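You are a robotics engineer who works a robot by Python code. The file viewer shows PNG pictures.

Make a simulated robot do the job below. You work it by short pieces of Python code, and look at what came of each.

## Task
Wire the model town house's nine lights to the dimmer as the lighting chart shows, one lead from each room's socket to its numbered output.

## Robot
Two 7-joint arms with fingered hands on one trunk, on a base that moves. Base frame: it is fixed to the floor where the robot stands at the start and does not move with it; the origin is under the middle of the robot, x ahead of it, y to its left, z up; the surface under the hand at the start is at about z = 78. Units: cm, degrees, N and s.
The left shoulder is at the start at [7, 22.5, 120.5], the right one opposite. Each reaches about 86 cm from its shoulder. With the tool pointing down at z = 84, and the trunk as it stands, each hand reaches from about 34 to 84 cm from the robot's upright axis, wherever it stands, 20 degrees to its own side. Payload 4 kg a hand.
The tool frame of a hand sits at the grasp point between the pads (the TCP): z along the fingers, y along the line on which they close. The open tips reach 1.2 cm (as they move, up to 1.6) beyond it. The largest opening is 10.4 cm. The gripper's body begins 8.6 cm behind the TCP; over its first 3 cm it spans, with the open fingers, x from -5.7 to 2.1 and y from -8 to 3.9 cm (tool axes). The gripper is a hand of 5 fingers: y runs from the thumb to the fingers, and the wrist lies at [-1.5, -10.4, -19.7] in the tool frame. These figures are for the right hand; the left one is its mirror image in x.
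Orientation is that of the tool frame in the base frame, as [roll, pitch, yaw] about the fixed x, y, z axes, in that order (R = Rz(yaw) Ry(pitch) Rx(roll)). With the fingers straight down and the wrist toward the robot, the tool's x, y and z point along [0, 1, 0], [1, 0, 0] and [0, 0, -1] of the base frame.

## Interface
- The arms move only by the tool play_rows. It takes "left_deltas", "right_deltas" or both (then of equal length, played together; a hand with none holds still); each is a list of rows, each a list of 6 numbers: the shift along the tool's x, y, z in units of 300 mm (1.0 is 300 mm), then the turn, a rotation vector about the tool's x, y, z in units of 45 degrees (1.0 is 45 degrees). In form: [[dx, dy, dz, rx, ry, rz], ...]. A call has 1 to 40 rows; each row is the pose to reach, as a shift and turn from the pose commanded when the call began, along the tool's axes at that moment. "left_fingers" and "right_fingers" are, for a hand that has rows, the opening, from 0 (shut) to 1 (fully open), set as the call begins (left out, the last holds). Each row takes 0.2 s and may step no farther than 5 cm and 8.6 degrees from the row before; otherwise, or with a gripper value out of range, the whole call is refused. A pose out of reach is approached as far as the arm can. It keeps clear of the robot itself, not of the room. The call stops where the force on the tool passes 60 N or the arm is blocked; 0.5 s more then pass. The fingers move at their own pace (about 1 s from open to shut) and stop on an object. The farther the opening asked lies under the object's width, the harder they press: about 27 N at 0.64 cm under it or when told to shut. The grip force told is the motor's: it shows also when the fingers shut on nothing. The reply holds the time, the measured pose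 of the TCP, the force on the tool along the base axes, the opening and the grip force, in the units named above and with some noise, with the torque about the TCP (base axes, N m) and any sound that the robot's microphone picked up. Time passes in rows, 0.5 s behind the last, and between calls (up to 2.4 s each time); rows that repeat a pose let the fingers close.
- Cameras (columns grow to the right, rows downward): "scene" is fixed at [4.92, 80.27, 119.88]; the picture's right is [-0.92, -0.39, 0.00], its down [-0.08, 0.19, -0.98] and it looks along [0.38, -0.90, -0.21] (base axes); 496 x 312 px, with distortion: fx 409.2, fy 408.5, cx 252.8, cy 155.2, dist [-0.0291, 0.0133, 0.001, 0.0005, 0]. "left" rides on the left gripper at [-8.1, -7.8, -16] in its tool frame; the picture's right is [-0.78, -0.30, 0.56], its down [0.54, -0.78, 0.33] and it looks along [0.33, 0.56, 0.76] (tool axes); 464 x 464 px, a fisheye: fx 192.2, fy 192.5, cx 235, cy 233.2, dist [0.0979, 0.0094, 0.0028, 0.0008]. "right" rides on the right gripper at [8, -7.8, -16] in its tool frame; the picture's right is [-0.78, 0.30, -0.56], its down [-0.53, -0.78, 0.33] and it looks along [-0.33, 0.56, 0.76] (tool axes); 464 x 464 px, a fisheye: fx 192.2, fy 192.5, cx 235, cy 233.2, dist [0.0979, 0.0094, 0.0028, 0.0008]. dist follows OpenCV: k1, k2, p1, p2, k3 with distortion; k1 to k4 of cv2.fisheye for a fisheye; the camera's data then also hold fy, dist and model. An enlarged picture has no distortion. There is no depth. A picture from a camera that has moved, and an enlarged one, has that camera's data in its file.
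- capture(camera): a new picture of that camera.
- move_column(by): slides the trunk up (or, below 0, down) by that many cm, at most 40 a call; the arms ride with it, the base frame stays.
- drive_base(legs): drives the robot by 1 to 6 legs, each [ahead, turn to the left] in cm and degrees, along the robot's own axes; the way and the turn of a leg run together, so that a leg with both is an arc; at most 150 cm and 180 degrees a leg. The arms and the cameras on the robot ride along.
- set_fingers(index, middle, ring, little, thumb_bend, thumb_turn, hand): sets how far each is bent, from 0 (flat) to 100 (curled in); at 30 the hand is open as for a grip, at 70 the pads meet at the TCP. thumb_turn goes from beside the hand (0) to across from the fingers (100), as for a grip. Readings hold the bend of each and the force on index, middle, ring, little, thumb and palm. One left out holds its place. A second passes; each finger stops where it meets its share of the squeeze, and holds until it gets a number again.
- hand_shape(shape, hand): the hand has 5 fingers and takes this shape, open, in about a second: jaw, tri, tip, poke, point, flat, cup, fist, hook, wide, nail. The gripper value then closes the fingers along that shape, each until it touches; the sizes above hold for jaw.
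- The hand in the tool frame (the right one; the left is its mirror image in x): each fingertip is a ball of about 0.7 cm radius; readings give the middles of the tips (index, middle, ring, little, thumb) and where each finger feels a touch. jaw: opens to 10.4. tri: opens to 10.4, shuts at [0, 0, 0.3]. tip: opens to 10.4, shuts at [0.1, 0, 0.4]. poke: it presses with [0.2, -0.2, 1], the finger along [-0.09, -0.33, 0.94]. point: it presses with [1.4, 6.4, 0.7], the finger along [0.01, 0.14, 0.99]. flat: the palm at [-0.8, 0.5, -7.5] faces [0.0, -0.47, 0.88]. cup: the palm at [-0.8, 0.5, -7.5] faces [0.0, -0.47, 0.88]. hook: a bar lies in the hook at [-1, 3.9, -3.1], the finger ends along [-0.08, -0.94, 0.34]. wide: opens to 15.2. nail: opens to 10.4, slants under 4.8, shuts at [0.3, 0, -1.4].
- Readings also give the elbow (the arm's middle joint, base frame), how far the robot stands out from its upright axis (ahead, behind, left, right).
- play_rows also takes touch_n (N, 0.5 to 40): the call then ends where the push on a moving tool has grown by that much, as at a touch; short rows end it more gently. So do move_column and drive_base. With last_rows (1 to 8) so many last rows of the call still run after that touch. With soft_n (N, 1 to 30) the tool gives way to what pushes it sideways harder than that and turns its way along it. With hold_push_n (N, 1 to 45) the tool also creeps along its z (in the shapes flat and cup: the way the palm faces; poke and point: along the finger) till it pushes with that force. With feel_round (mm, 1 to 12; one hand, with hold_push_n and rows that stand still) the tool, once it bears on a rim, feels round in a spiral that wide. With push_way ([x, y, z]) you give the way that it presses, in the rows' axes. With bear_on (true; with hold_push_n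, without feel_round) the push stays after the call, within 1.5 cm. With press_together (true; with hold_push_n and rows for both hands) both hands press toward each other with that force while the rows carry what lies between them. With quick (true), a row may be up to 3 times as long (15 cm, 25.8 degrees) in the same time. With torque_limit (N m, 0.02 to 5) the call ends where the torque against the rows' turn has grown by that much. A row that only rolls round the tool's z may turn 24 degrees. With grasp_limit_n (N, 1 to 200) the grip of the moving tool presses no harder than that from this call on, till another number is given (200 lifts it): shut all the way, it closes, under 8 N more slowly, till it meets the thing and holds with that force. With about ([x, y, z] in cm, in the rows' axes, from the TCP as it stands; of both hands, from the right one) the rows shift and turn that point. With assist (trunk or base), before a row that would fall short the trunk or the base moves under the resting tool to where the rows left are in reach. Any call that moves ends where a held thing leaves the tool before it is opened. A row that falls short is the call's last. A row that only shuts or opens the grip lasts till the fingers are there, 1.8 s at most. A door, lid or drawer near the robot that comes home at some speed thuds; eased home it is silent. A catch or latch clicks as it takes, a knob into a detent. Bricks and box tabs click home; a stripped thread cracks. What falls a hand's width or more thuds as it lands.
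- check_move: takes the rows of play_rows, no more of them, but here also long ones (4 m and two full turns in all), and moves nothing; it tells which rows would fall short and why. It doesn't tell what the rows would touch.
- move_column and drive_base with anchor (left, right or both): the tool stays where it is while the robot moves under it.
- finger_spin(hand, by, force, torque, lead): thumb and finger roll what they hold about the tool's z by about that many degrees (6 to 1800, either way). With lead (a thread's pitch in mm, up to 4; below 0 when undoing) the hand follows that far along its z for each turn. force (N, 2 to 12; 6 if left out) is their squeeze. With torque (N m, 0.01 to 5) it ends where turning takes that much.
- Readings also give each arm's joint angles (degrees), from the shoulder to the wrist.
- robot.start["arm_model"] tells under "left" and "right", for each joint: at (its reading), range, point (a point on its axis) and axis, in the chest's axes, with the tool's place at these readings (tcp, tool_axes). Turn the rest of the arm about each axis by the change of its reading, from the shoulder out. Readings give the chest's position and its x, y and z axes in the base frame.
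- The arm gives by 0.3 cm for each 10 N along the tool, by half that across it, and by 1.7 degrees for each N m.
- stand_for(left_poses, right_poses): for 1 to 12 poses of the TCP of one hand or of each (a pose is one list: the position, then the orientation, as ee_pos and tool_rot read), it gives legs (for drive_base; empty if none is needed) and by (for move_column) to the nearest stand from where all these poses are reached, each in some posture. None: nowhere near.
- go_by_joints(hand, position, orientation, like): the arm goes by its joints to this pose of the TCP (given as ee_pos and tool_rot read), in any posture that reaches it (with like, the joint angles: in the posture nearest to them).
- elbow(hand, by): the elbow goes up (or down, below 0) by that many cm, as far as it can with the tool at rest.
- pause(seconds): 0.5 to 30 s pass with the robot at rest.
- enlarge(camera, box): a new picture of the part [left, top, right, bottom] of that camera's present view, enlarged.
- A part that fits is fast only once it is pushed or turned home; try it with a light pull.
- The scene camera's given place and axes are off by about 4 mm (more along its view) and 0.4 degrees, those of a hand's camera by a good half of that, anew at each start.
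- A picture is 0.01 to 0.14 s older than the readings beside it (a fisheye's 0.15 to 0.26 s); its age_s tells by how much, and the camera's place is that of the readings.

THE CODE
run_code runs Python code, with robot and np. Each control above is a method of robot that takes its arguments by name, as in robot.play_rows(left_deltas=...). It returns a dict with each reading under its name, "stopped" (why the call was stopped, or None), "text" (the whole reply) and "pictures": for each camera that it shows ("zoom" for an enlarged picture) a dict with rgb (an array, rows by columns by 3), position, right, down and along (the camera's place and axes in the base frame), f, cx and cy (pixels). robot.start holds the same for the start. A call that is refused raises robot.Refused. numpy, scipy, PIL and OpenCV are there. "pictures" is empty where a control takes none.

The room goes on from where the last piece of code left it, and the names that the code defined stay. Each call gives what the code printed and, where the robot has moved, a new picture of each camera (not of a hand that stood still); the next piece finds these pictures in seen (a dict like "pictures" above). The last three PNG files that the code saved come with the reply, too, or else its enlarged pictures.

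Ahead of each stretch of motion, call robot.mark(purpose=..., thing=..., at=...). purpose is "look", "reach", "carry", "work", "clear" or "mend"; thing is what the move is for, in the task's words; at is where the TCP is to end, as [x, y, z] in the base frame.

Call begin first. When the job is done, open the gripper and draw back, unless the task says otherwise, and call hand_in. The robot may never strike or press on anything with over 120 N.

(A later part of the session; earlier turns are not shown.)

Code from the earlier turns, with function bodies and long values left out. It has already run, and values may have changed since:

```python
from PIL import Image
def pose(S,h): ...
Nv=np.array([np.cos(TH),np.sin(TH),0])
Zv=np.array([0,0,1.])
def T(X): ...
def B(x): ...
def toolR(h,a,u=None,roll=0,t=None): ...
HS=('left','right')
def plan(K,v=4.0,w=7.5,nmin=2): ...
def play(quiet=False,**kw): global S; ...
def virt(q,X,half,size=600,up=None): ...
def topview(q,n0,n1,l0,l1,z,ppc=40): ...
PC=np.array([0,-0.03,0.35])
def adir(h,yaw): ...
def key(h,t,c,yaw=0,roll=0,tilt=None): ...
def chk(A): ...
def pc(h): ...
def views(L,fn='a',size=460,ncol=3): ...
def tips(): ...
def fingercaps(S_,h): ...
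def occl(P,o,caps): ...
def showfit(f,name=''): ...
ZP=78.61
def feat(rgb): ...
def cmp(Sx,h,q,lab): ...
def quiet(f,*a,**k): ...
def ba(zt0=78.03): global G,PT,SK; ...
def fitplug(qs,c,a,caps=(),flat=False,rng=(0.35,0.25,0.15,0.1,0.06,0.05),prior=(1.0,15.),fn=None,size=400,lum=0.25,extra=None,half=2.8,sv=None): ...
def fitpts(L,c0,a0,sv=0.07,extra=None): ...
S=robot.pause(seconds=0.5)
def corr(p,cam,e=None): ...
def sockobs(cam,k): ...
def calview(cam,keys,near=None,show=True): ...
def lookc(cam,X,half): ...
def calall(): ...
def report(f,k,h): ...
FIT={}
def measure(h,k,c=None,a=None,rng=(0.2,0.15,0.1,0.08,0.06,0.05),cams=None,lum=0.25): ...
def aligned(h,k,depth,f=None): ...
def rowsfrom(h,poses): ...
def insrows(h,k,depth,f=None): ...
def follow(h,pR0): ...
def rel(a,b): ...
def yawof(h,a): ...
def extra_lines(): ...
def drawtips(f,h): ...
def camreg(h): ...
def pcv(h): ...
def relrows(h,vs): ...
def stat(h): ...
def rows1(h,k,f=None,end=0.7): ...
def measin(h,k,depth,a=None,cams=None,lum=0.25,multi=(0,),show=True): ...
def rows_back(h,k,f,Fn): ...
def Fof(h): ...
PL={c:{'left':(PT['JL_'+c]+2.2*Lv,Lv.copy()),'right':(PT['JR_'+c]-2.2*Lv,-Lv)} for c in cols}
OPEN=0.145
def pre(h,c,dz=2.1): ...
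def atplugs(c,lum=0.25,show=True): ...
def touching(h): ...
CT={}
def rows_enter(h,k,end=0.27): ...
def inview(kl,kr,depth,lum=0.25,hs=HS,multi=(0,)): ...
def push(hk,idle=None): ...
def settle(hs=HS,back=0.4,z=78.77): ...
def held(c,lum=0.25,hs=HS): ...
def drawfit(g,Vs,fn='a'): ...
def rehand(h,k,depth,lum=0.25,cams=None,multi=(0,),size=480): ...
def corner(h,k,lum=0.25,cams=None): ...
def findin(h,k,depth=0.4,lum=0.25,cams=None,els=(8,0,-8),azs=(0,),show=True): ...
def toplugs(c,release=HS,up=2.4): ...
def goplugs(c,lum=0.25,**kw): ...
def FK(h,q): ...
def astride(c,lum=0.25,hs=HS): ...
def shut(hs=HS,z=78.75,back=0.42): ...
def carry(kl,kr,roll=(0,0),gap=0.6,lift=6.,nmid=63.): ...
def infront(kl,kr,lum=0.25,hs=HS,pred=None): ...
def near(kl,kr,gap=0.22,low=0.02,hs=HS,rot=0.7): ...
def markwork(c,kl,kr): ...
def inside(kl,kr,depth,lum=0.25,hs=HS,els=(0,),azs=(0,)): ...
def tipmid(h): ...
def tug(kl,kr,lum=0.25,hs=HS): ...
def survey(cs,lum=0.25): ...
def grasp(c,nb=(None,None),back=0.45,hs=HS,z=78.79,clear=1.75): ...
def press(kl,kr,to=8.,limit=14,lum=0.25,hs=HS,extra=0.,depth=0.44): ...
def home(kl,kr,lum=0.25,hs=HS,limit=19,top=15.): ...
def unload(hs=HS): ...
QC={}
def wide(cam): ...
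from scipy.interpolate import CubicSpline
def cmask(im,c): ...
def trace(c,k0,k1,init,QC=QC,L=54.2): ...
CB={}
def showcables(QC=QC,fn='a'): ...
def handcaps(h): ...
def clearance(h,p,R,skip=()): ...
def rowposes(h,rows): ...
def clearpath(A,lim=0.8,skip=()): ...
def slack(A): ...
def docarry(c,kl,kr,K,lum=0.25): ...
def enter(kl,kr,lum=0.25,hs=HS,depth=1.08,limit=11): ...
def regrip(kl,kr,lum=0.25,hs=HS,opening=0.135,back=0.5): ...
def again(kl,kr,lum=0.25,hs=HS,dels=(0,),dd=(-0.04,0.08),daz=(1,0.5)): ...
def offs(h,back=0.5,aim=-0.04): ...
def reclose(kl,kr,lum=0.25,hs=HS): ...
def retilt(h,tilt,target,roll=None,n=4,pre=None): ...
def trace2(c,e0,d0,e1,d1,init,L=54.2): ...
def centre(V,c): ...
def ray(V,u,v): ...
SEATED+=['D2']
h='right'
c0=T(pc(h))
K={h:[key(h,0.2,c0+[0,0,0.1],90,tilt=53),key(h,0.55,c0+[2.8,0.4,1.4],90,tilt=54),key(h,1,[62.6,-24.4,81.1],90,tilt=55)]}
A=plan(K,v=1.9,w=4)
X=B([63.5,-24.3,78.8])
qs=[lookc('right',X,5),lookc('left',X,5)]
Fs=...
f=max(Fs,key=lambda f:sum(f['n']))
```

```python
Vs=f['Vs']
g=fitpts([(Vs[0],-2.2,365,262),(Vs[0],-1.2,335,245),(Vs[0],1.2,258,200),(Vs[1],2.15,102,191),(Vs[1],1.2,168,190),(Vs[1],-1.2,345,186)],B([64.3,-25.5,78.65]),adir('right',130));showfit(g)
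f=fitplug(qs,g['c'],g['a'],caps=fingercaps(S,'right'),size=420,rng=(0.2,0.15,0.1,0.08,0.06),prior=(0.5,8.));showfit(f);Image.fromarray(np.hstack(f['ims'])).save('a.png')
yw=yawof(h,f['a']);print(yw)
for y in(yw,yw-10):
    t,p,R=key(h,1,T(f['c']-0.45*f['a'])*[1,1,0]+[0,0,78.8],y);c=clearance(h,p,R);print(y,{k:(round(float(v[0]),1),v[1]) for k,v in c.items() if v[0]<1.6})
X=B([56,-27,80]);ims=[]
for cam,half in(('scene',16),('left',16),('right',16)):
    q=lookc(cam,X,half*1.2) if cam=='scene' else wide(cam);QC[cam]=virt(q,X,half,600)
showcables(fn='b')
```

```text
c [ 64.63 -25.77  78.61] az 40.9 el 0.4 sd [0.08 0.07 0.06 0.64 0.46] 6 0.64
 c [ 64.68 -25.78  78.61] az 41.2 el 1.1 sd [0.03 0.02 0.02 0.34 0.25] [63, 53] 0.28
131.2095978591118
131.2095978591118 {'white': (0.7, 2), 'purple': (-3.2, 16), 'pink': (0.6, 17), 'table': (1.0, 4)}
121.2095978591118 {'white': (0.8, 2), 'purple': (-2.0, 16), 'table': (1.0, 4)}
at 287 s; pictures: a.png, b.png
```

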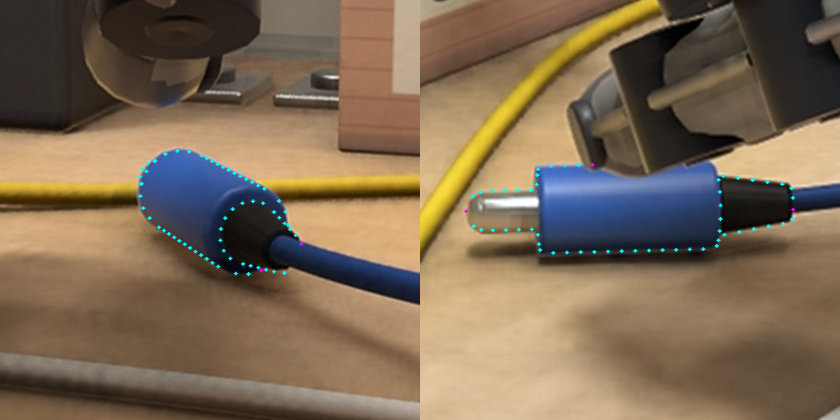

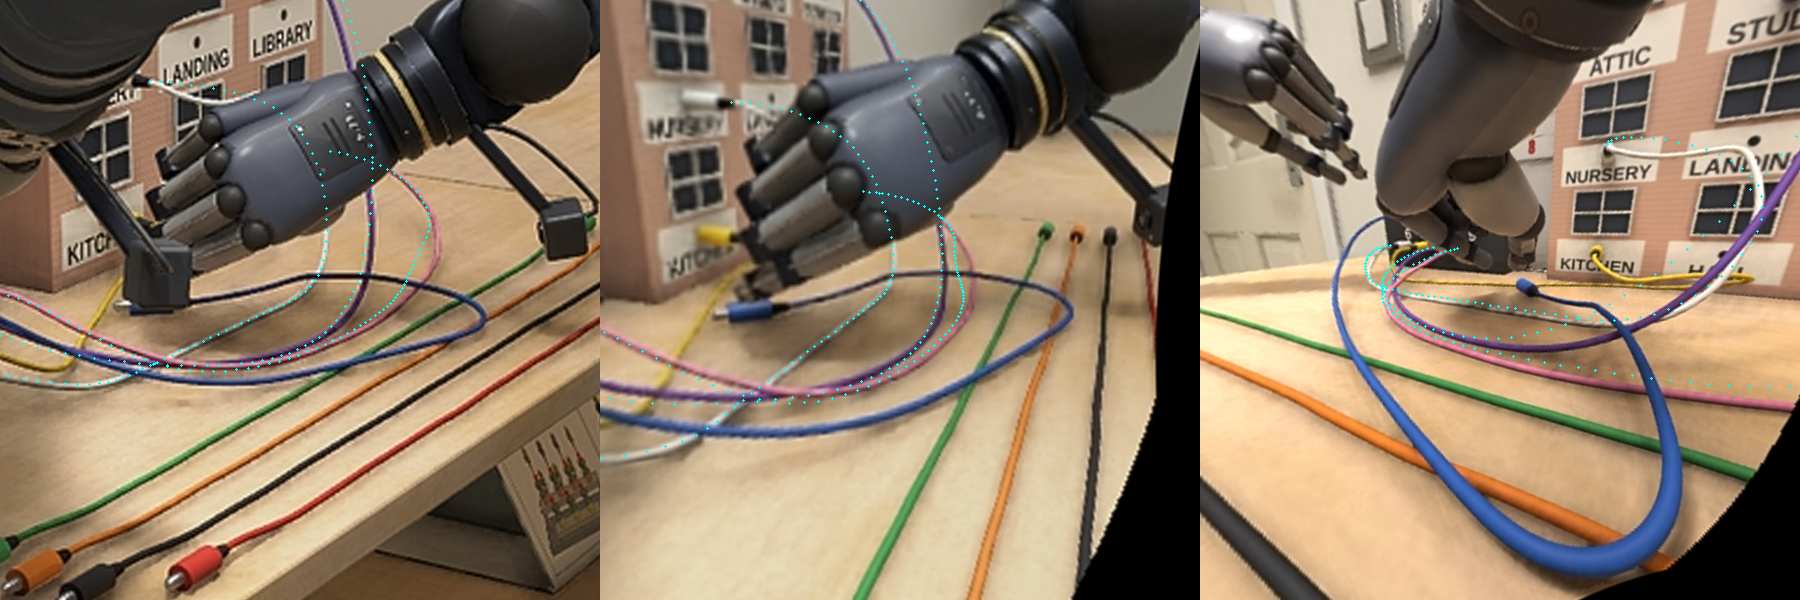

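```python
g0=T(f['c']-0.38*f['a'])*[1,1,0]+[0,0,78.8]
for y in(100,104,108,112):
    t,p,R=key(h,1,g0,y);c=clearance(h,p,R);print(y,{k:(round(float(v[0]),1),v[1]) for k,v in c.items() if v[0]<1.6},'cam',T(p+R@np.array([8,-7.8,-16])))
```

```text
100 {'white': (1.3, 2), 'table': (1.0, 4)} cam [ 48.04 -36.81  81.62]
104 {'white': (1.2, 2), 'purple': (1.4, 16), 'table': (1.0, 4)} cam [ 48.83 -37.92  81.62]
108 {'white': (1.1, 2), 'purple': (0.6, 16), 'table': (1.0, 4)} cam [ 49.7  -38.98  81.62]
112 {'white': (1.0, 2), 'purple': (-0.2, 16), 'table': (1.0, 4)} cam [ 50.64 -39.97  81.62]
at 287 s; pictures: none, as the robot has not moved
```

```python
PL['blue']['right']=(f['c'],f['a'])
off=T(pc(h)-pcv(h));g0=T(f['c']-0.28*f['a'])*[1,1,0]+[0,0,78.8]+off
P=[key(h,0,g0+d_,y)[1:] for d_,y in(([-1.2,1.1,2.1],95),([-0.5,0.4,1.7],101),([-0.1,0.1,1.1],106),([0,0,0.5],107),([0,0,0.12],107),([0,0,0],107))]
play(quiet=True,right_deltas=rowsfrom(h,P),right_fingers=0.19);stat(h)
quiet(calall);pv=pcv(h);print(T(pv))
g=fitplug([lookc('right',f['c'],4),lookc('left',f['c'],4)],f['c'],f['a'],caps=fingercaps(S,'right'),flat=True,size=480,rng=(0.2,0.15,0.1,0.08,0.06),prior=(0.3,6.));showfit(g);g['pv']=pv;FIT[h]=g
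R=pose(S,h)[1];print('ahead %.2f side %.2f'%((g['c']-pv)@g['a'],(g['c']-pv)@np.cross(Zv,g['a'])));Image.fromarray(np.hstack(g['ims'])).save('a.png')
```

```text
None pc [ 64.58 -26.01  78.74] F [-0.77  0.38  2.2 ] [0.1, 0.8] [[0.25, -2.09, 1.19]] [[-0.06, 1.72, 0.36], [-0.04, -1.69, 0.34]] []
[ 64.64 -25.95  78.76]
 c [ 64.68 -25.82  78.62] az 40.7 el 0.2 sd [0.03 0.03 0.01 0.55 0.26] [22, 18] 0.38
ahead 0.12 side 0.06
at 289 s; pictures: scene, right, a.png
```

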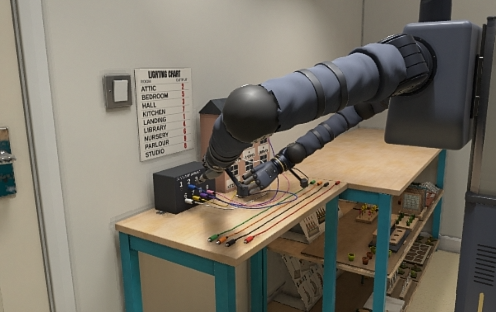

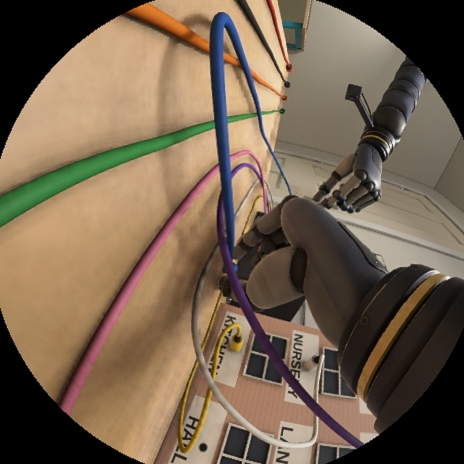

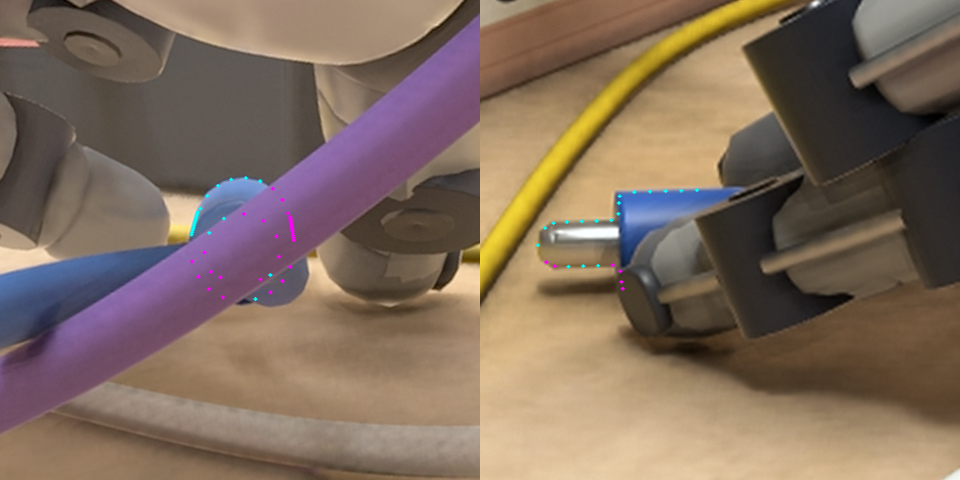

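```python
play(quiet=True,right_deltas=relrows(h,[T(-0.17*g['a'])]*6),right_fingers=0,grasp_limit_n=5);stat(h)
quiet(calall);pv=pcv(h);a=adir(h,112);X=pv+0.3*a;X[2]=ZP
f=fitplug([lookc('right',X,4),lookc('left',X,4)],X,a,caps=fingercaps(S,'right'),flat=True,size=480,rng=(0.3,0.2,0.15,0.1,0.08,0.06),prior=(0.4,8.));showfit(f);FIT[h]=f
R=pose(S,h)[1];d=f['c']-pv;print('ahead %.2f side %.2f up %.2f'%(d@f['a'],d@R[:,1],d[2]));Image.fromarray(np.hstack(f['ims'])).save('a.png')
```

```text
None pc [ 64.54 -26.2   78.75] F [-0.11  0.44  2.37] [5.6, 4.3] [[0.21, 0.68, 0.74], [0.19, -0.7, 0.3]] [[0.15, 0.95, 0.43], [-0.04, -1.27, 0.37]] []
 c [ 64.78 -26.06  78.61] az 19.9 el -0.1 sd [0.03 0.04 0.01 1.18 0.27] [27, 25] 0.27
ahead 0.31 side -0.04 up -0.19
at 290 s; pictures: scene, right, a.png
```

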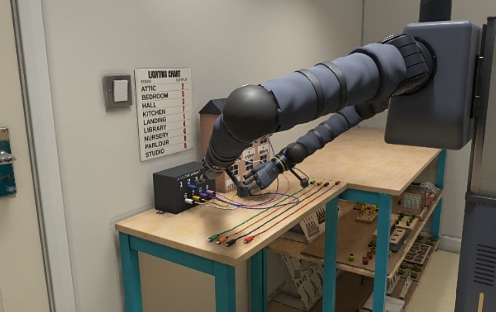

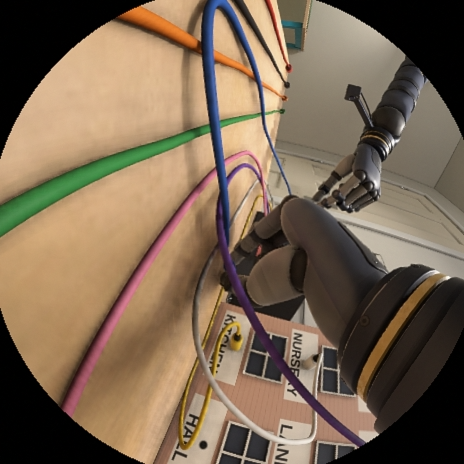

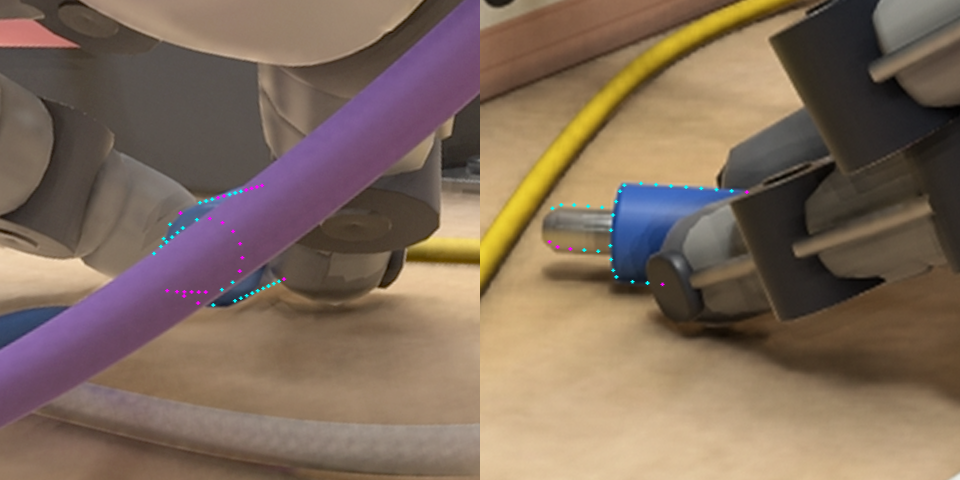

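```python
k='ATTIC';c0=T(pc(h));R0=pose(S,h)[1];ct=R0.T@(f['c']-pcv(h)-Zv*0.08);CT[h]=(ct,R0.T@f['a'])
R1=toolR(h,adir(h,88.5));e=T(SK[k]-(2.15+0.6)*Nv-R1@ct)
K={h:[key(h,0.18,c0+[-0.5,0.8,2.8],101),key(h,0.5,[63.2,-24.8,90],90),key(h,0.82,[e[0]-2.3,e[1]+1.8,e[2]-0.6],88.5),key(h,1,e,88.5)]}
A=plan(K,v=2.8,w=7);clearpath(A,1.2)
if chk(A):
    robot.mark(purpose='carry',thing='blue lead to the Attic socket',at=K[h][-1][1].tolist())
    play(quiet=True,**A,right_fingers=0,grasp_limit_n=8);stat(h)
    infront('D2',k,hs=('right',))
```

```text
right {}
13 rows; every row is in reach
None pc [ 68.59 -30.84  98.23] F [ 0.3  -0.56 -0.6 ] [3.5, 3.5] [[0.05, 0.46, 0.46], [0.23, -0.71, 0.32]] [[0.15, 0.95, 0.43], [-0.05, -1.33, 0.24]] []
right ATTIC tip->socket [0.65, -0.41, 0.05] az 6.0 el 1.1 ahead 0.19 up -0.23 side 0.07 [49, 38] sh [ 0.    0.01  0.   -0.01] [0.025, 0.025]
at 293 s; pictures: scene, right, a.png
```

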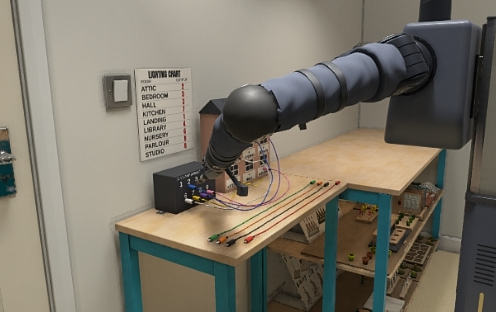

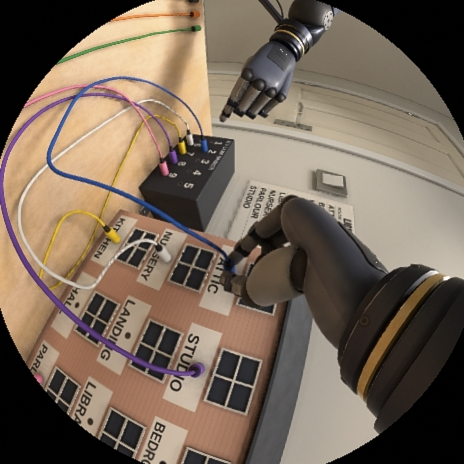

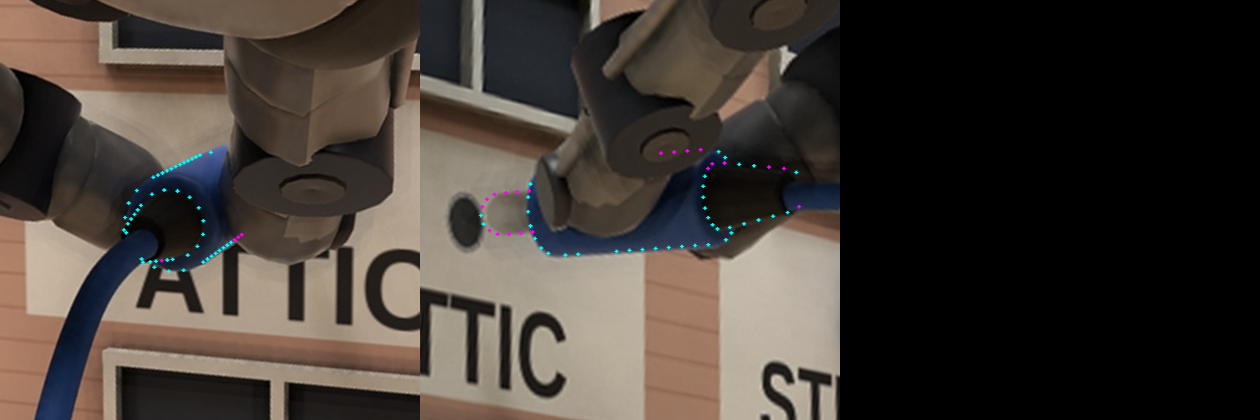

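```python
robot.mark(purpose='work',thing='blue lead into the Attic socket',at=aligned('right',k,0.95)[0].tolist())
near('D2',k,hs=('right',),rot=0.7);infront('D2',k,hs=('right',))
```

```text
None pc [ 68.99 -31.03  98.41] F [ 0.07  0.21 -0.6 ] [3.5, 3.5] [[0.17, 0.45, 0.48], [0.2, -0.76, 0.26]] [[0.15, 0.95, 0.43], [-0.05, -1.33, 0.24]] []
right ATTIC tip->socket [0.17, -0.05, -0.05] az 0.9 el 1.0 ahead 0.18 up -0.22 side 0.04 [45, 46] sh [ 0.    0.01 -0.   -0.02] [0.025, 0.025]
at 294 s; pictures: scene, right, a.png
```

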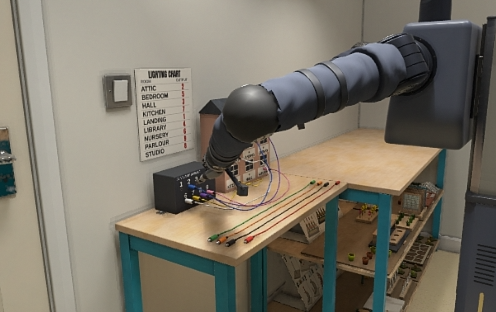

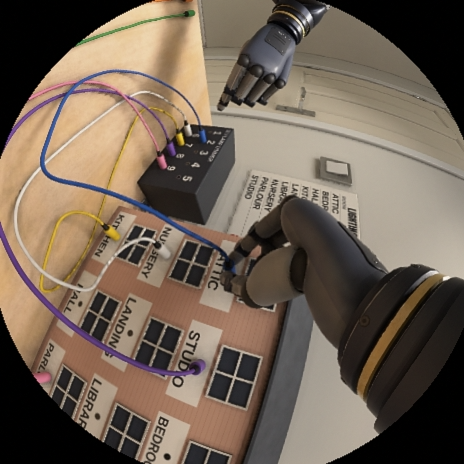

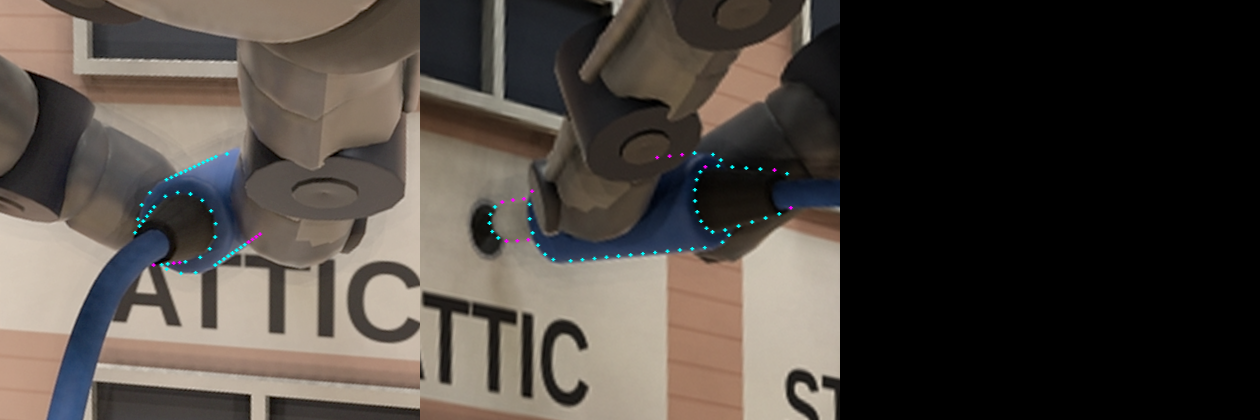

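```python
enter('D2',k,hs=('right',),depth=1.08)
```

```text
None pc [ 69.62 -30.87  98.25] F [-6.64  2.14  0.2 ] [12.7, 11.3] [[0.12, 0.53, 0.5], [0.22, -0.73, 0.32]] [[0.13, 0.85, 0.53], [0.11, -1.22, 0.27]] []
right ATTIC depth 0.37 az 0.4 el 5.2 ahead 0.02 up -0.25 side -0.03 [44, 41] [85, 85]
at 296 s; pictures: scene, right, a.png
```

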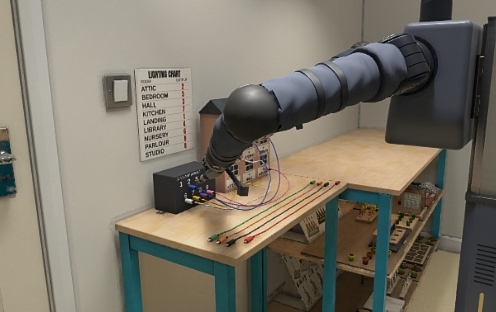

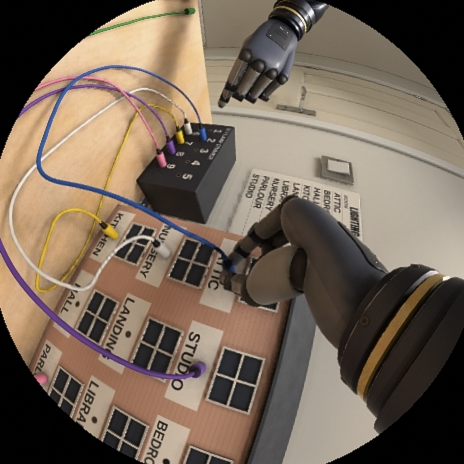

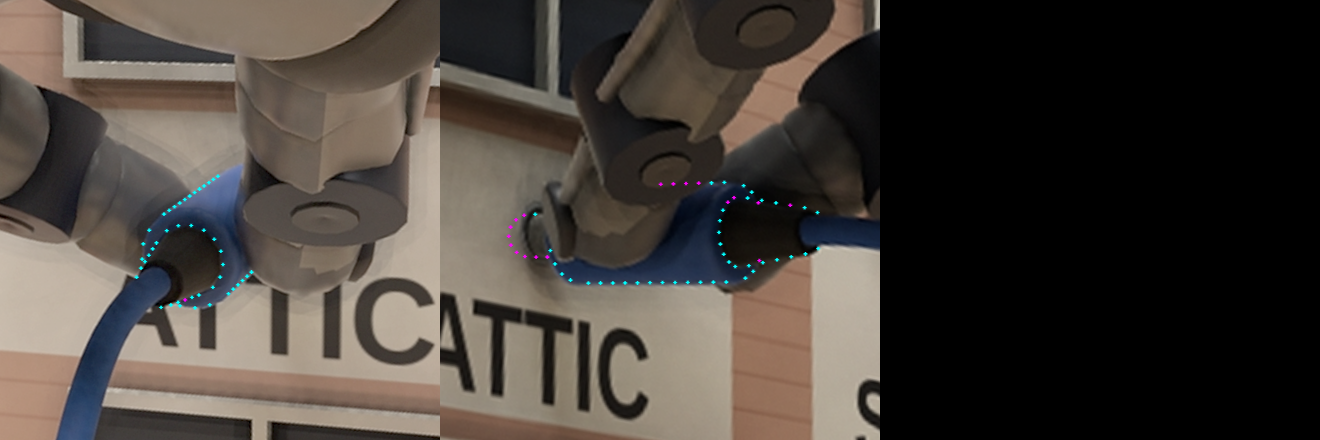

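```python
play(quiet=True,right_deltas=relrows(h,[[0.06,0,0.05],[0.15,0,0.08],[0.24,-0.01,0.08]]),grasp_limit_n=12.5);stat(h)
again('D2',k,hs=('right',))
```

```text
None pc [ 69.76 -30.85  98.43] F [-9.06  1.43  0.1 ] [13.7, 12.3] [[0.04, 0.5, 0.49], [0.16, -0.66, 0.32]] [[0.12, 0.89, 0.45], [0.11, -1.22, 0.27]] []
right ATTIC depth 0.43 az -0.7 el 4.2 ahead -0.00 up -0.26 side -0.05 [45, 39] [84, 84]
at 297 s; pictures: scene, a.png
```

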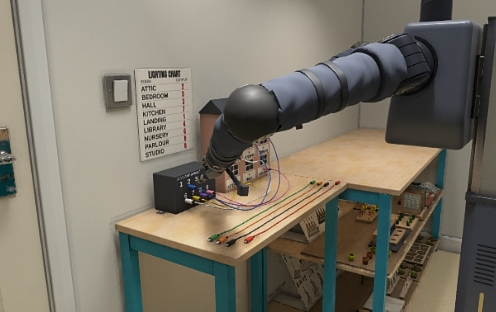

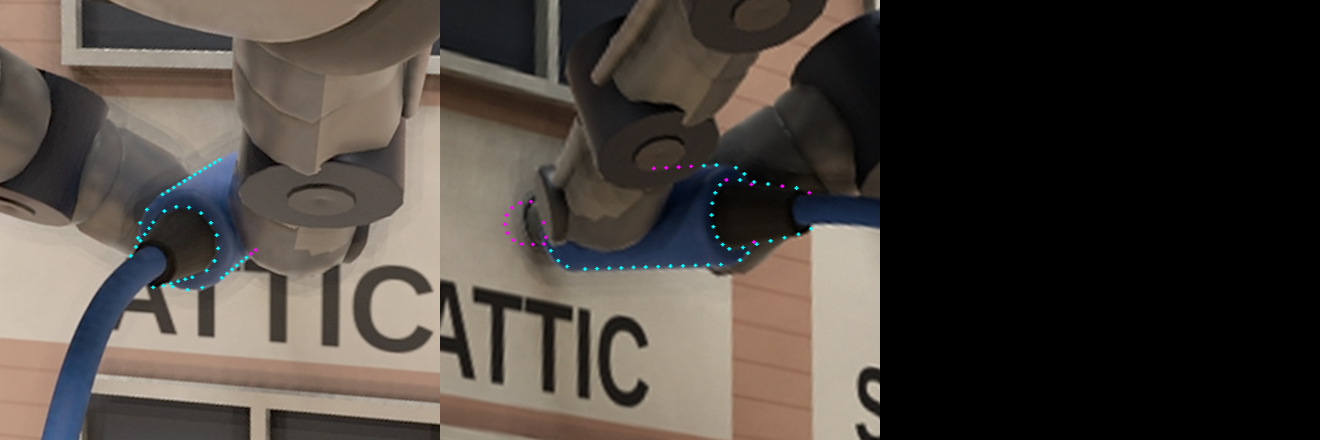

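```python
play(quiet=True,right_deltas=relrows(h,[[0.1,0,0.02],[0.26,-0.02,0.04],[0.44,-0.03,0.05],[0.6,-0.04,0.05],[0.6,-0.04,0.05]]),grasp_limit_n=16);stat(h)
inside('D2',k,(0.95,0.5),hs=('right',),els=(2,))
```

```text
None pc [ 70.27 -30.92  98.52] F [-9.65  0.73  1.7 ] [17.6, 16.7] [[0.22, 0.49, 0.54], [0.28, -0.74, 0.33]] [[0.35, 0.88, 0.32], [0.17, -1.13, 0.21]] ['heard: snap']
right ATTIC depth 0.89 az 0.1 el 2.4 ahead -0.08 up -0.35 side -0.05 [43, 40] [83, 68]
at 298 s; pictures: scene, right, a.png
```

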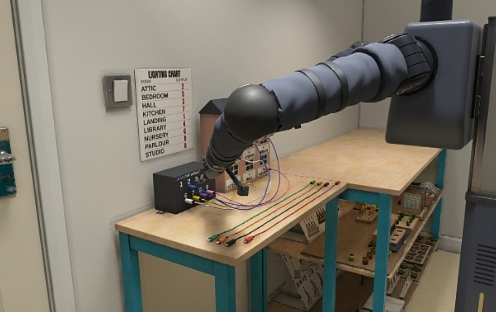

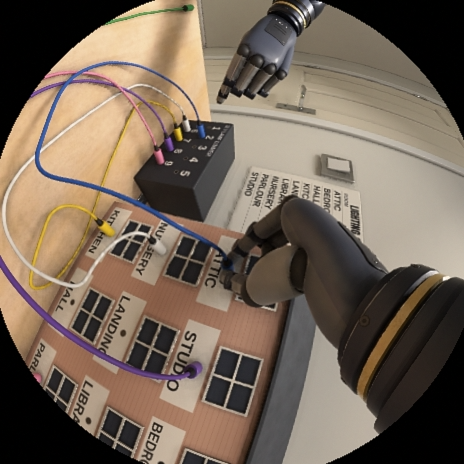

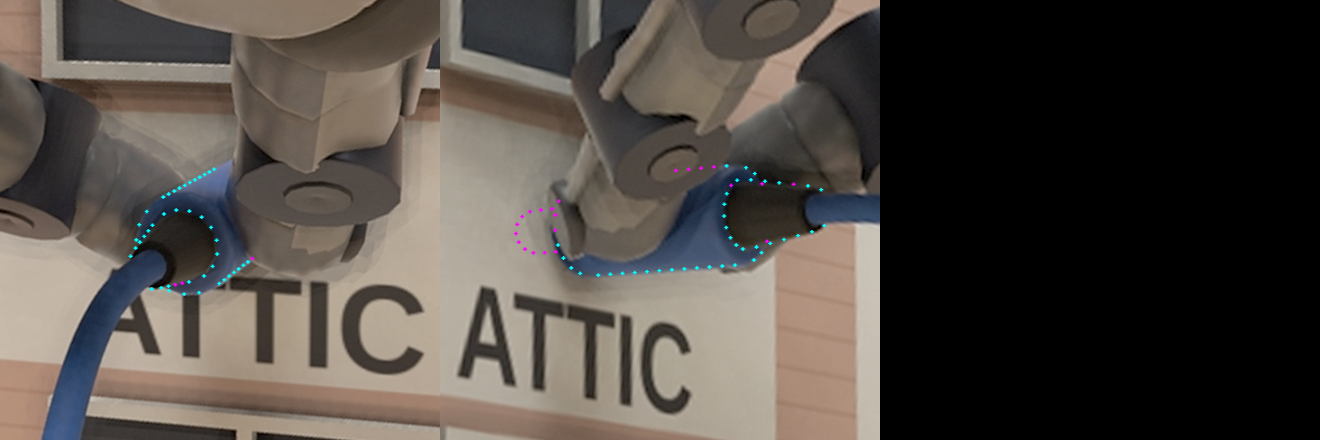

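```python
play(quiet=True,right_deltas=relrows(h,[[-0.3,0,0],[-0.6,0,0]]),grasp_limit_n=8);stat(h);SEATED+=['ATTIC']
quiet(calall)
for c in('green','orange','black','red'):
    for tl in(55,58,62):
        K={}
        for hh in HS:
            X,a=PL[c][hh];c0=T(pc(hh));e=T(X-0.45*a)+[0.5,0,0.2]
            K[hh]=[key(hh,0.25,c0+[-4,0,2.5],88,roll=10 if hh=='left' else 0,tilt=58),key(hh,0.65,[0.3*c0[0]+0.7*e[0],0.3*c0[1]+0.7*e[1],0.55*c0[2]+0.45*e[2]+3],40,tilt=tl),key(hh,1,e,0,tilt=tl)]
        r=robot.check_move(**plan(K,v=4.5,w=8.3));print(c,tl,[l[:170] for l in r['text'].split('\n') if 'fingertips' not in l])
X=B([52,-25,78]);q=lookc('scene',X,38);Image.fromarray(topview(q,34,62,-62,14,78.03,ppc=18)).save('a.png')
```

```text
None pc [ 70.17 -30.94  98.5 ] F [-2.24  1.25  1.4 ] [10.2, 8.7] [[0.23, 0.46, 0.47], [0.27, -0.63, 0.28]] [[0.15, 0.9, 0.55], [0.11, -1.12, 0.28]] []
green 55 ['every row is in reach']
green 58 ['every row is in reach']
green 62 ['every row is in reach']
orange 55 ['every row is in reach']
orange 58 ['every row is in reach']
orange 62 ['every row is in reach']
black 55 ['every row is in reach']
black 58 ['every row is in reach']
black 62 ['every row is in reach']
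red 55 ['every row is in reach']
red 58 ['every row is in reach']
red 62 ['every row is in reach']
at 299 s; pictures: scene, a.png
```

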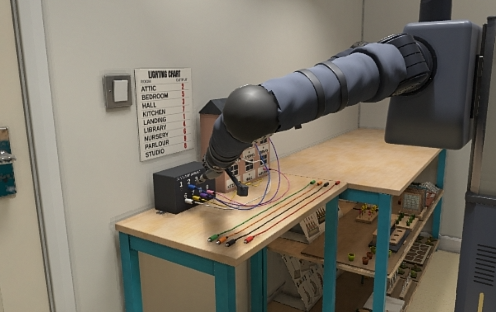

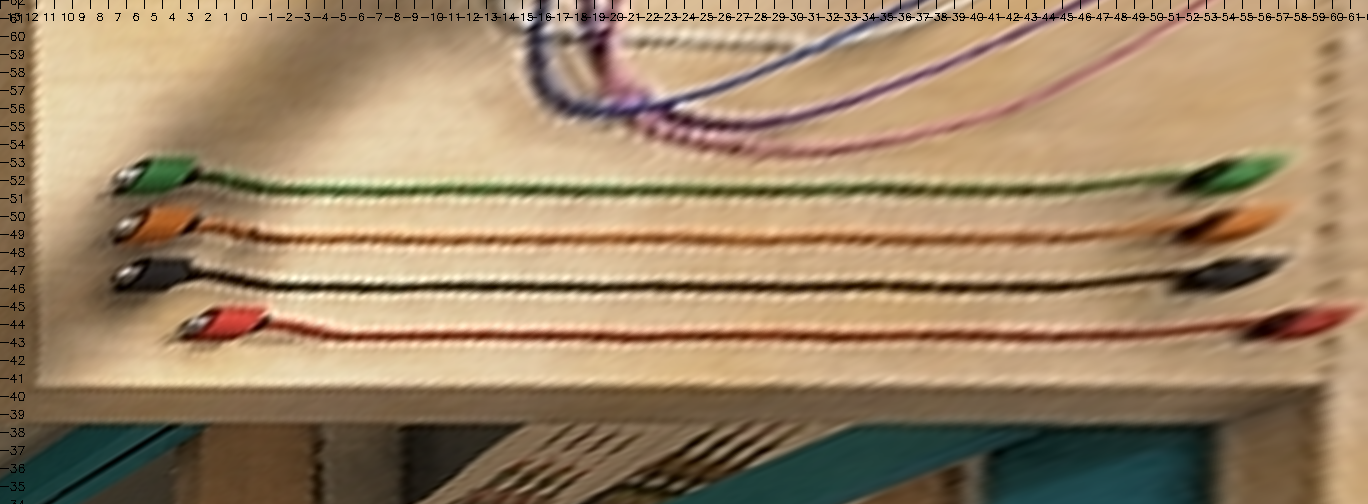

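```python
def allviews(X=B([60,-28,86]),half=(22,22,24)):
    for cam,hf in zip(('scene','left','right'),half):
        q=lookc(cam,X,hf*1.2) if cam=='scene' else wide(cam);QC[cam]=virt(q,X,hf,600)
def retrace(c,k0,k1,init=None):
    init=CB[c][[10,20,30,40,50,60,70]] if init is None else init
    CB[c]=trace2(c,T(SK[k0])-[3.4,0,0],[-1,0,0],T(SK[k1])-[3.4,0,0],[1,0,0],init)
allviews()
retrace('blue','D2','ATTIC',[[61,-9.5,82.5],[56,-15,79.5],[54.5,-23,80],[56,-30,84],[59,-32,90],[63,-31,95.5]])
retrace('purple','D8','STUDIO');retrace('pink','D9','PARLOUR')
showcables();print(CB['blue'][::6].round(1).tolist())
TILT=58.
K=toplugs('green',release=('right',))
h='right';c0=T(pc(h));R0=pose(S,h)[1]
K[h]=[(0.08,B(c0+[-0.45,0,0.05])-R0@PC,R0),key(h,0.24,c0+[-4,-0.3,2.2],84,tilt=56),key(h,0.5,[57,-41,98],55,tilt=57),key(h,0.78,[52,-49.5,88.5],20),K[h][-1]]
h='left';c0=T(pc(h))
K[h]=[key(h,0.2,c0+[-1.6,1.3,-0.3],78,roll=12,tilt=60),key(h,0.62,[55.5,2.0,85.5],36,roll=3),K[h][-1]]
A=plan(K,v=4.0,w=8.3);chk(A);clearpath(A,1.2,skip=('ATTIC',))
```

```text
[[68.0, -8.0, 85.2], [64.7, -8.7, 83.6], [61.6, -10.4, 80.9], [58.5, -12.8, 79.2], [55.9, -15.8, 78.3], [55.0, -19.4, 78.1], [55.8, -23.4, 78.3], [57.4, -27.1, 78.0], [58.4, -29.7, 80.0], [59.0, -31.2, 84.4], [59.8, -31.8, 89.2], [61.4, -31.5, 92.9], [64.0, -31.1, 96.1], [67.4, -30.9, 98.2]]
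18 rows; every row is in reach
left {}
right {'blue': (0.7, 'part', 3, 'row', 2)}
at 299 s; pictures: scene, a.png
```

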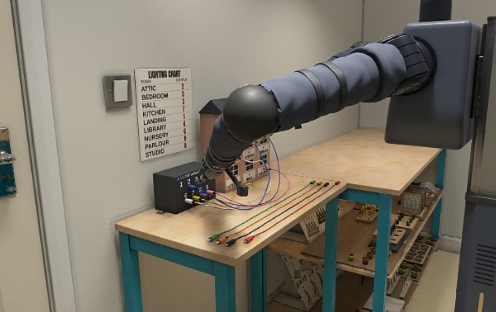

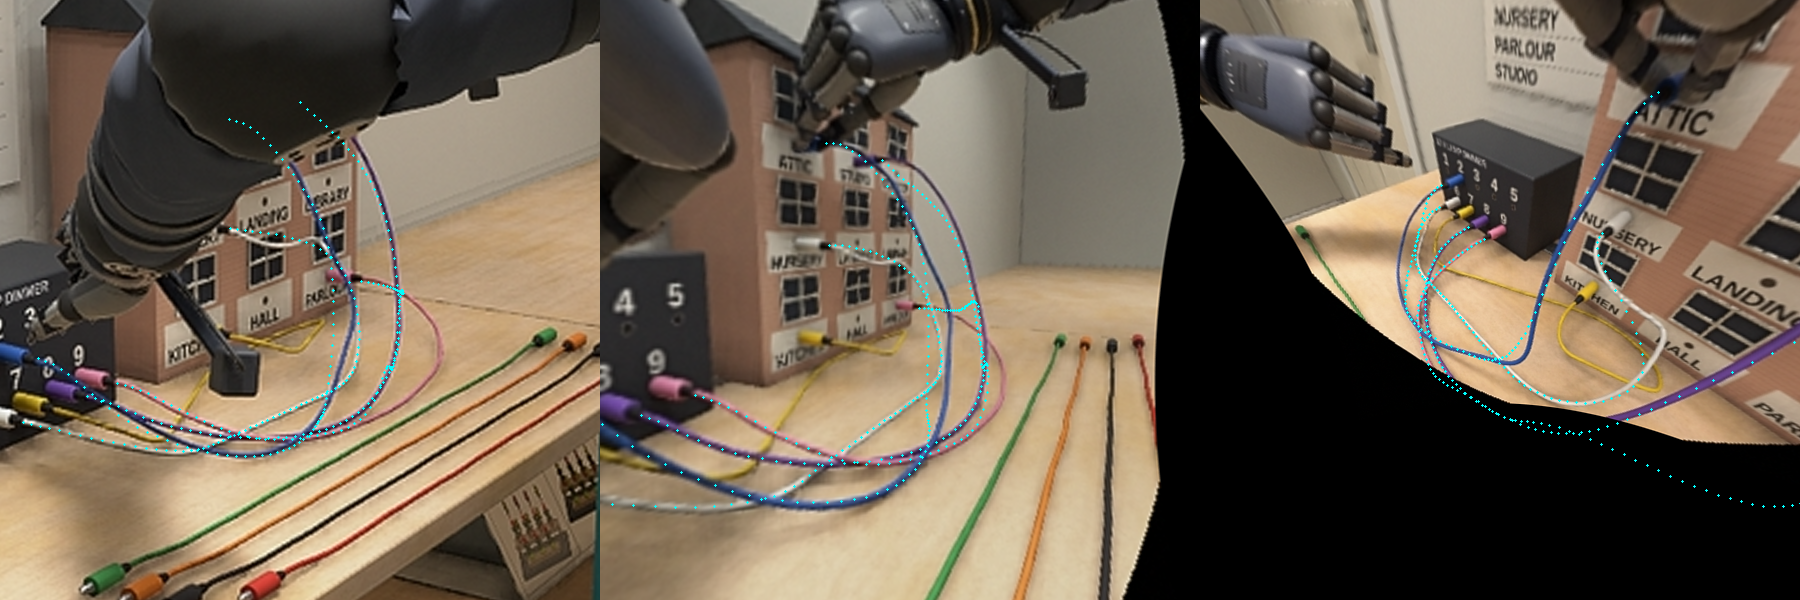

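```python
def dens(P,n=80):
    P=np.array(P,float);s=np.r_[0,np.cumsum(np.linalg.norm(np.diff(P,axis=0),axis=1))];return CubicSpline(s,P)(np.linspace(0,s[-1],n))
CB['purple']=dens([[68.0,-13.1,81.2],[64.1,-12.5,80.5],[60.2,-14.1,79.7],[57.0,-17.1,79.0],[55.2,-20.9,78.4],[54.4,-25.0,78.2],[54.5,-28.9,78.9],[55.1,-32.3,80.7],[56.2,-35.1,83.4],[57.5,-37.4,86.7],[59.1,-39.2,90.1],[61.1,-40.4,93.4],[63.8,-41.0,96.4],[68,-40.9,98.2]])
CB['pink']=dens([[68.0,-16.5,81.2],[63.8,-16.1,80.8],[59.8,-15.9,79.7],[56.7,-17.4,78.7],[54.9,-21.0,78.2],[53.7,-25.0,78.2],[53.3,-28.9,78.4],[53.8,-32.8,78.4],[55.0,-36.6,78.2],[56.3,-40.4,78.4],[57.4,-44.1,79.4],[59.6,-47.4,80.4],[63.2,-49.8,81.1],[68,-50.9,81.4]])
CB['blue']=dens([[68.0,-8.0,85.2],[64.7,-8.7,83.6],[61.3,-10.2,81.2],[58,-12.8,79.4],[55.6,-15.8,78.6],[54.7,-19.4,78.4],[55.2,-23.4,78.9],[56.2,-27.1,80.5],[57.2,-29.7,83.5],[58.6,-31.2,88],[61,-31.5,92.9],[64.0,-31.1,96.3],[68,-30.9,98.2]])
clearpath(A,1.2,skip=('ATTIC',))
robot.mark(purpose='reach',thing='green lead: both plugs',at=K['right'][-1][1].tolist())
play(quiet=True,**A,left_fingers=OPEN,right_fingers=OPEN)
for h in HS:stat(h);print(S[h+'_joint angles'])
atplugs('green')
```

```text
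left {}
right {'blue': (0.8, 'part', 3, 'row', 2)}
None pc [51.17  6.34 81.01] F [-0.23  0.77 -0.3 ] [0.0, 0.1] [] [[-0.13, 1.53, 0.51], [0.05, -1.53, 0.28]] []
[33.7, 43.9, -73.4, 110.1, -14.8, -108.3, 40.5]
None pc [ 51.17 -51.72  80.8 ] F [-0.21 -0.54  0.4 ] [0.1, 0.1] [] [[0.06, 1.55, 0.38], [0.06, -1.58, 0.4]] []
[65.8, 26.6, -112.1, 102.7, 13.4, -112.9, 64.8]
left c [51.13  6.64 78.62] az 90.9 el 0.5 sd [0.03 0.04 0.01 0.32 0.2 ] [61, 58] 0.22
   sh [-0.01 -0.03 -0.01 -0.05] moved [0.07 0.07 0.01] vc 0.025
right c [ 51.17 -52.14  78.61] az -91.1 el 0.5 sd [0.03 0.09 0.01 0.33 0.21] [58, 19] 0.30
   sh [ 0.01  0.01 -0.02 -0.04] moved [ 0.12 -0.14 -0.  ] vc 0.025
at 303 s; pictures: scene, right, left, a.png
```

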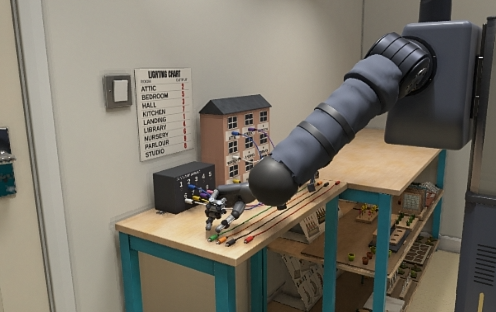

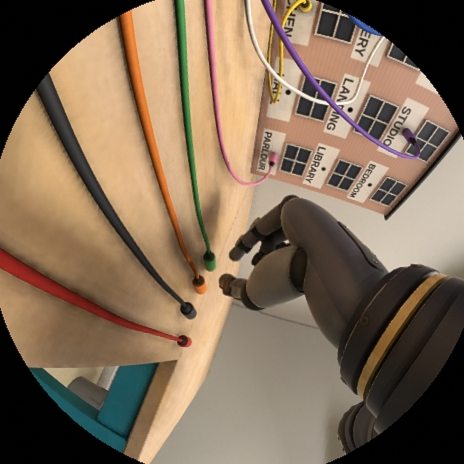

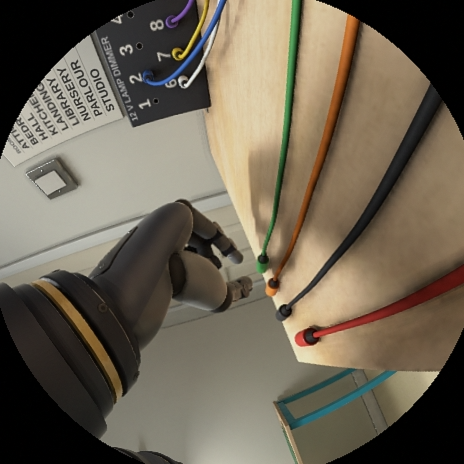

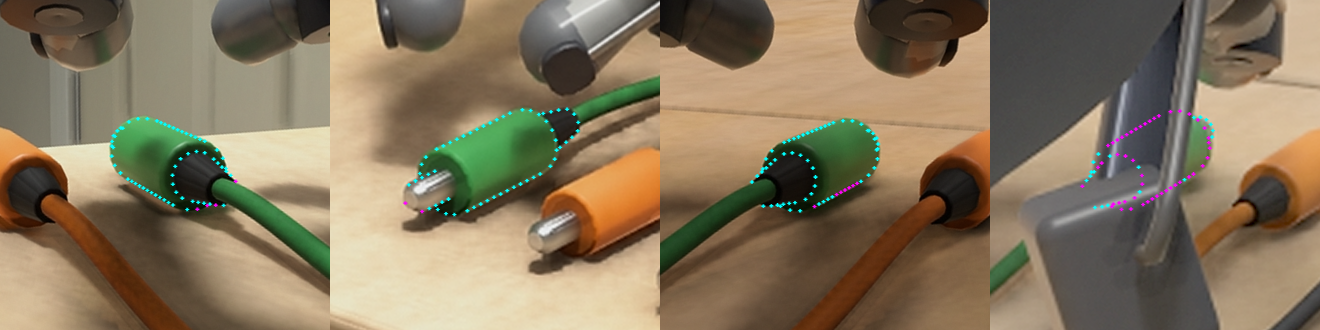

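```python
print(T(np.array(S['left_elbow'])),T(np.array(S['right_elbow'])))
grasp('green',('orange','orange'),z=78.76,clear=1.85);astride('green')
for h in HS:print(S[h+'_joint angles'])
```

```text
[27.8  17.25 99.25] [ 36.67 -63.17 106.72]
left D 2.77 y0 0.11 y1 0.58
right D 2.83 y0 0.08 y1 0.52
None pc [51.75  6.08 78.66] F [-0.53  0.72  0.5 ] [1.0, 0.0] [[-0.43, 1.56, 1.17]] [[0.0, 1.38, 0.41], [0.09, -1.5, 0.26]] []
None pc [ 51.7  -51.71  78.79] F [-0.46  0.33  0.1 ] [0.0, 0.0] [] [[0.06, 1.55, 0.38], [0.06, -1.58, 0.4]] []
left pinch z 78.74 ahead 0.45 side -0.14 yaw diff 1.4 moved [ 0.45 -0.03 -0.  ] [43, 39] touch True
right pinch z 78.90 ahead 0.54 side 0.04 yaw diff 1.9 moved [ 0.43 -0.18  0.  ] [45, 5] touch False
[32.5, 42.0, -73.6, 105.6, -15.9, -105.9, 42.5]
[64.3, 24.9, -113.0, 98.1, 13.2, -110.4, 66.0]
at 304 s; pictures: scene, right, left, a.png
```

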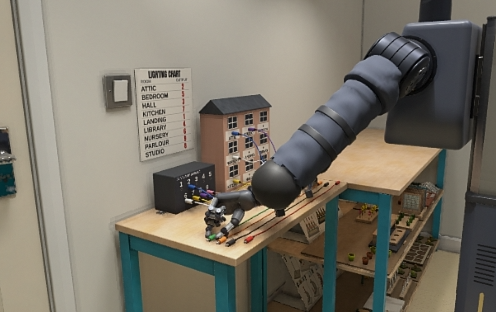

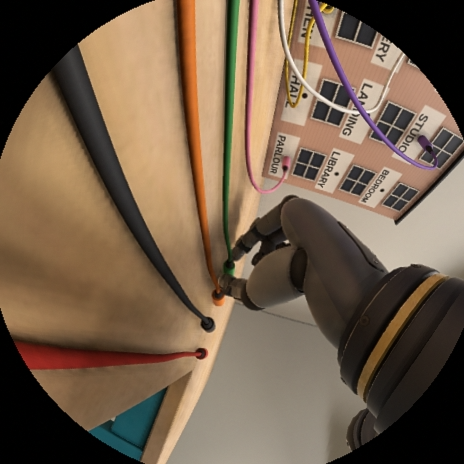

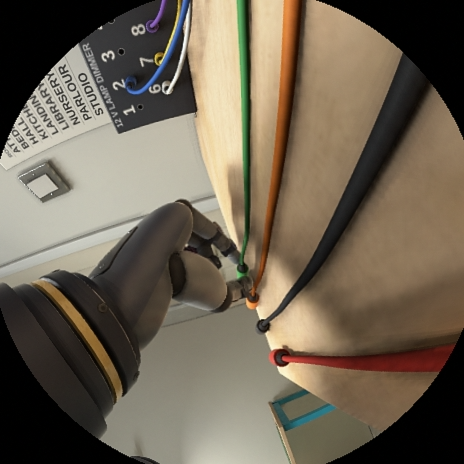

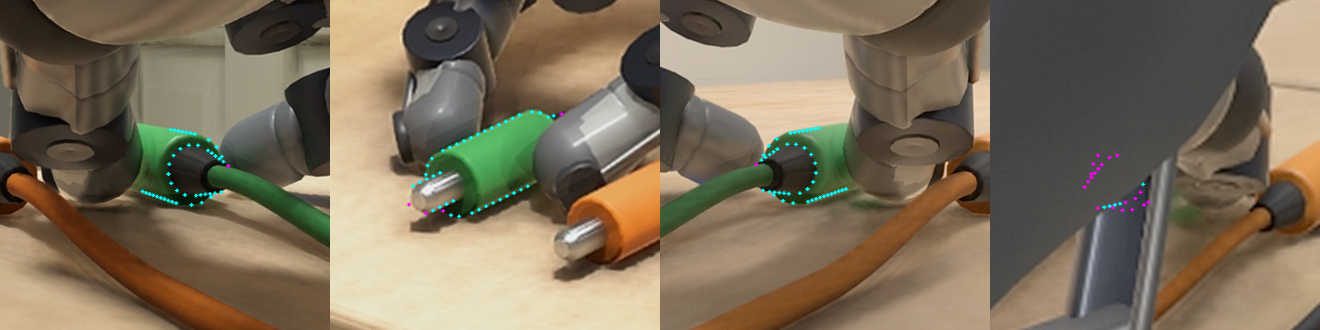

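```python
def settle(hs=HS,z=78.72):
    kw={}
    for h in hs:
        f=FIT[h]
        if not touching(h) and f['pv'][2]>z+0.06:
            v=np.array([0,0,z-f['pv'][2]]);kw[h+'_deltas']=relrows(h,[v]);f['pv']=f['pv']+B(v)
    if kw:
        play(quiet=True,**kw)
        for h in hs:stat(h)
settle();shut(z=78.72,back=0.47);held('green')
```

```text
None pc [51.73  6.11 78.64] F [-0.54  0.21  0.  ] [0.2, 0.0] [] [[-0.13, 1.42, 0.36], [0.09, -1.5, 0.26]] []
None pc [ 51.64 -51.69  78.74] F [-0.48 -0.18  2.4 ] [2.1, 0.5] [[0.28, 1.62, 1.15], [0.29, -1.81, 1.11]] [[0.06, 1.55, 0.38], [0.06, -1.58, 0.4]] []
None pc [51.66  6.19 78.73] F [-0.16  0.04  1.89] [5.0, 3.8] [[-0.14, 0.81, 0.66], [-0.09, -0.7, 0.35]] [[-0.14, 1.1, 0.45], [0.01, -1.23, 0.3]] []
None pc [ 51.65 -51.7   78.75] F [ 0.84 -0.15  3.48] [7.3, 4.7] [[0.24, 0.78, 0.77], [0.2, -0.6, 0.35]] [[0.11, 1.12, 0.5], [0.0, -1.24, 0.27]] []
left ahead 0.41 side 0.01 up -0.17 yaw diff 0.6 [40, 37]
right ahead 0.55 side 0.23 up -0.22 yaw diff 0.6 [39, 2]
at 306 s; pictures: scene, right, left, a.png
```

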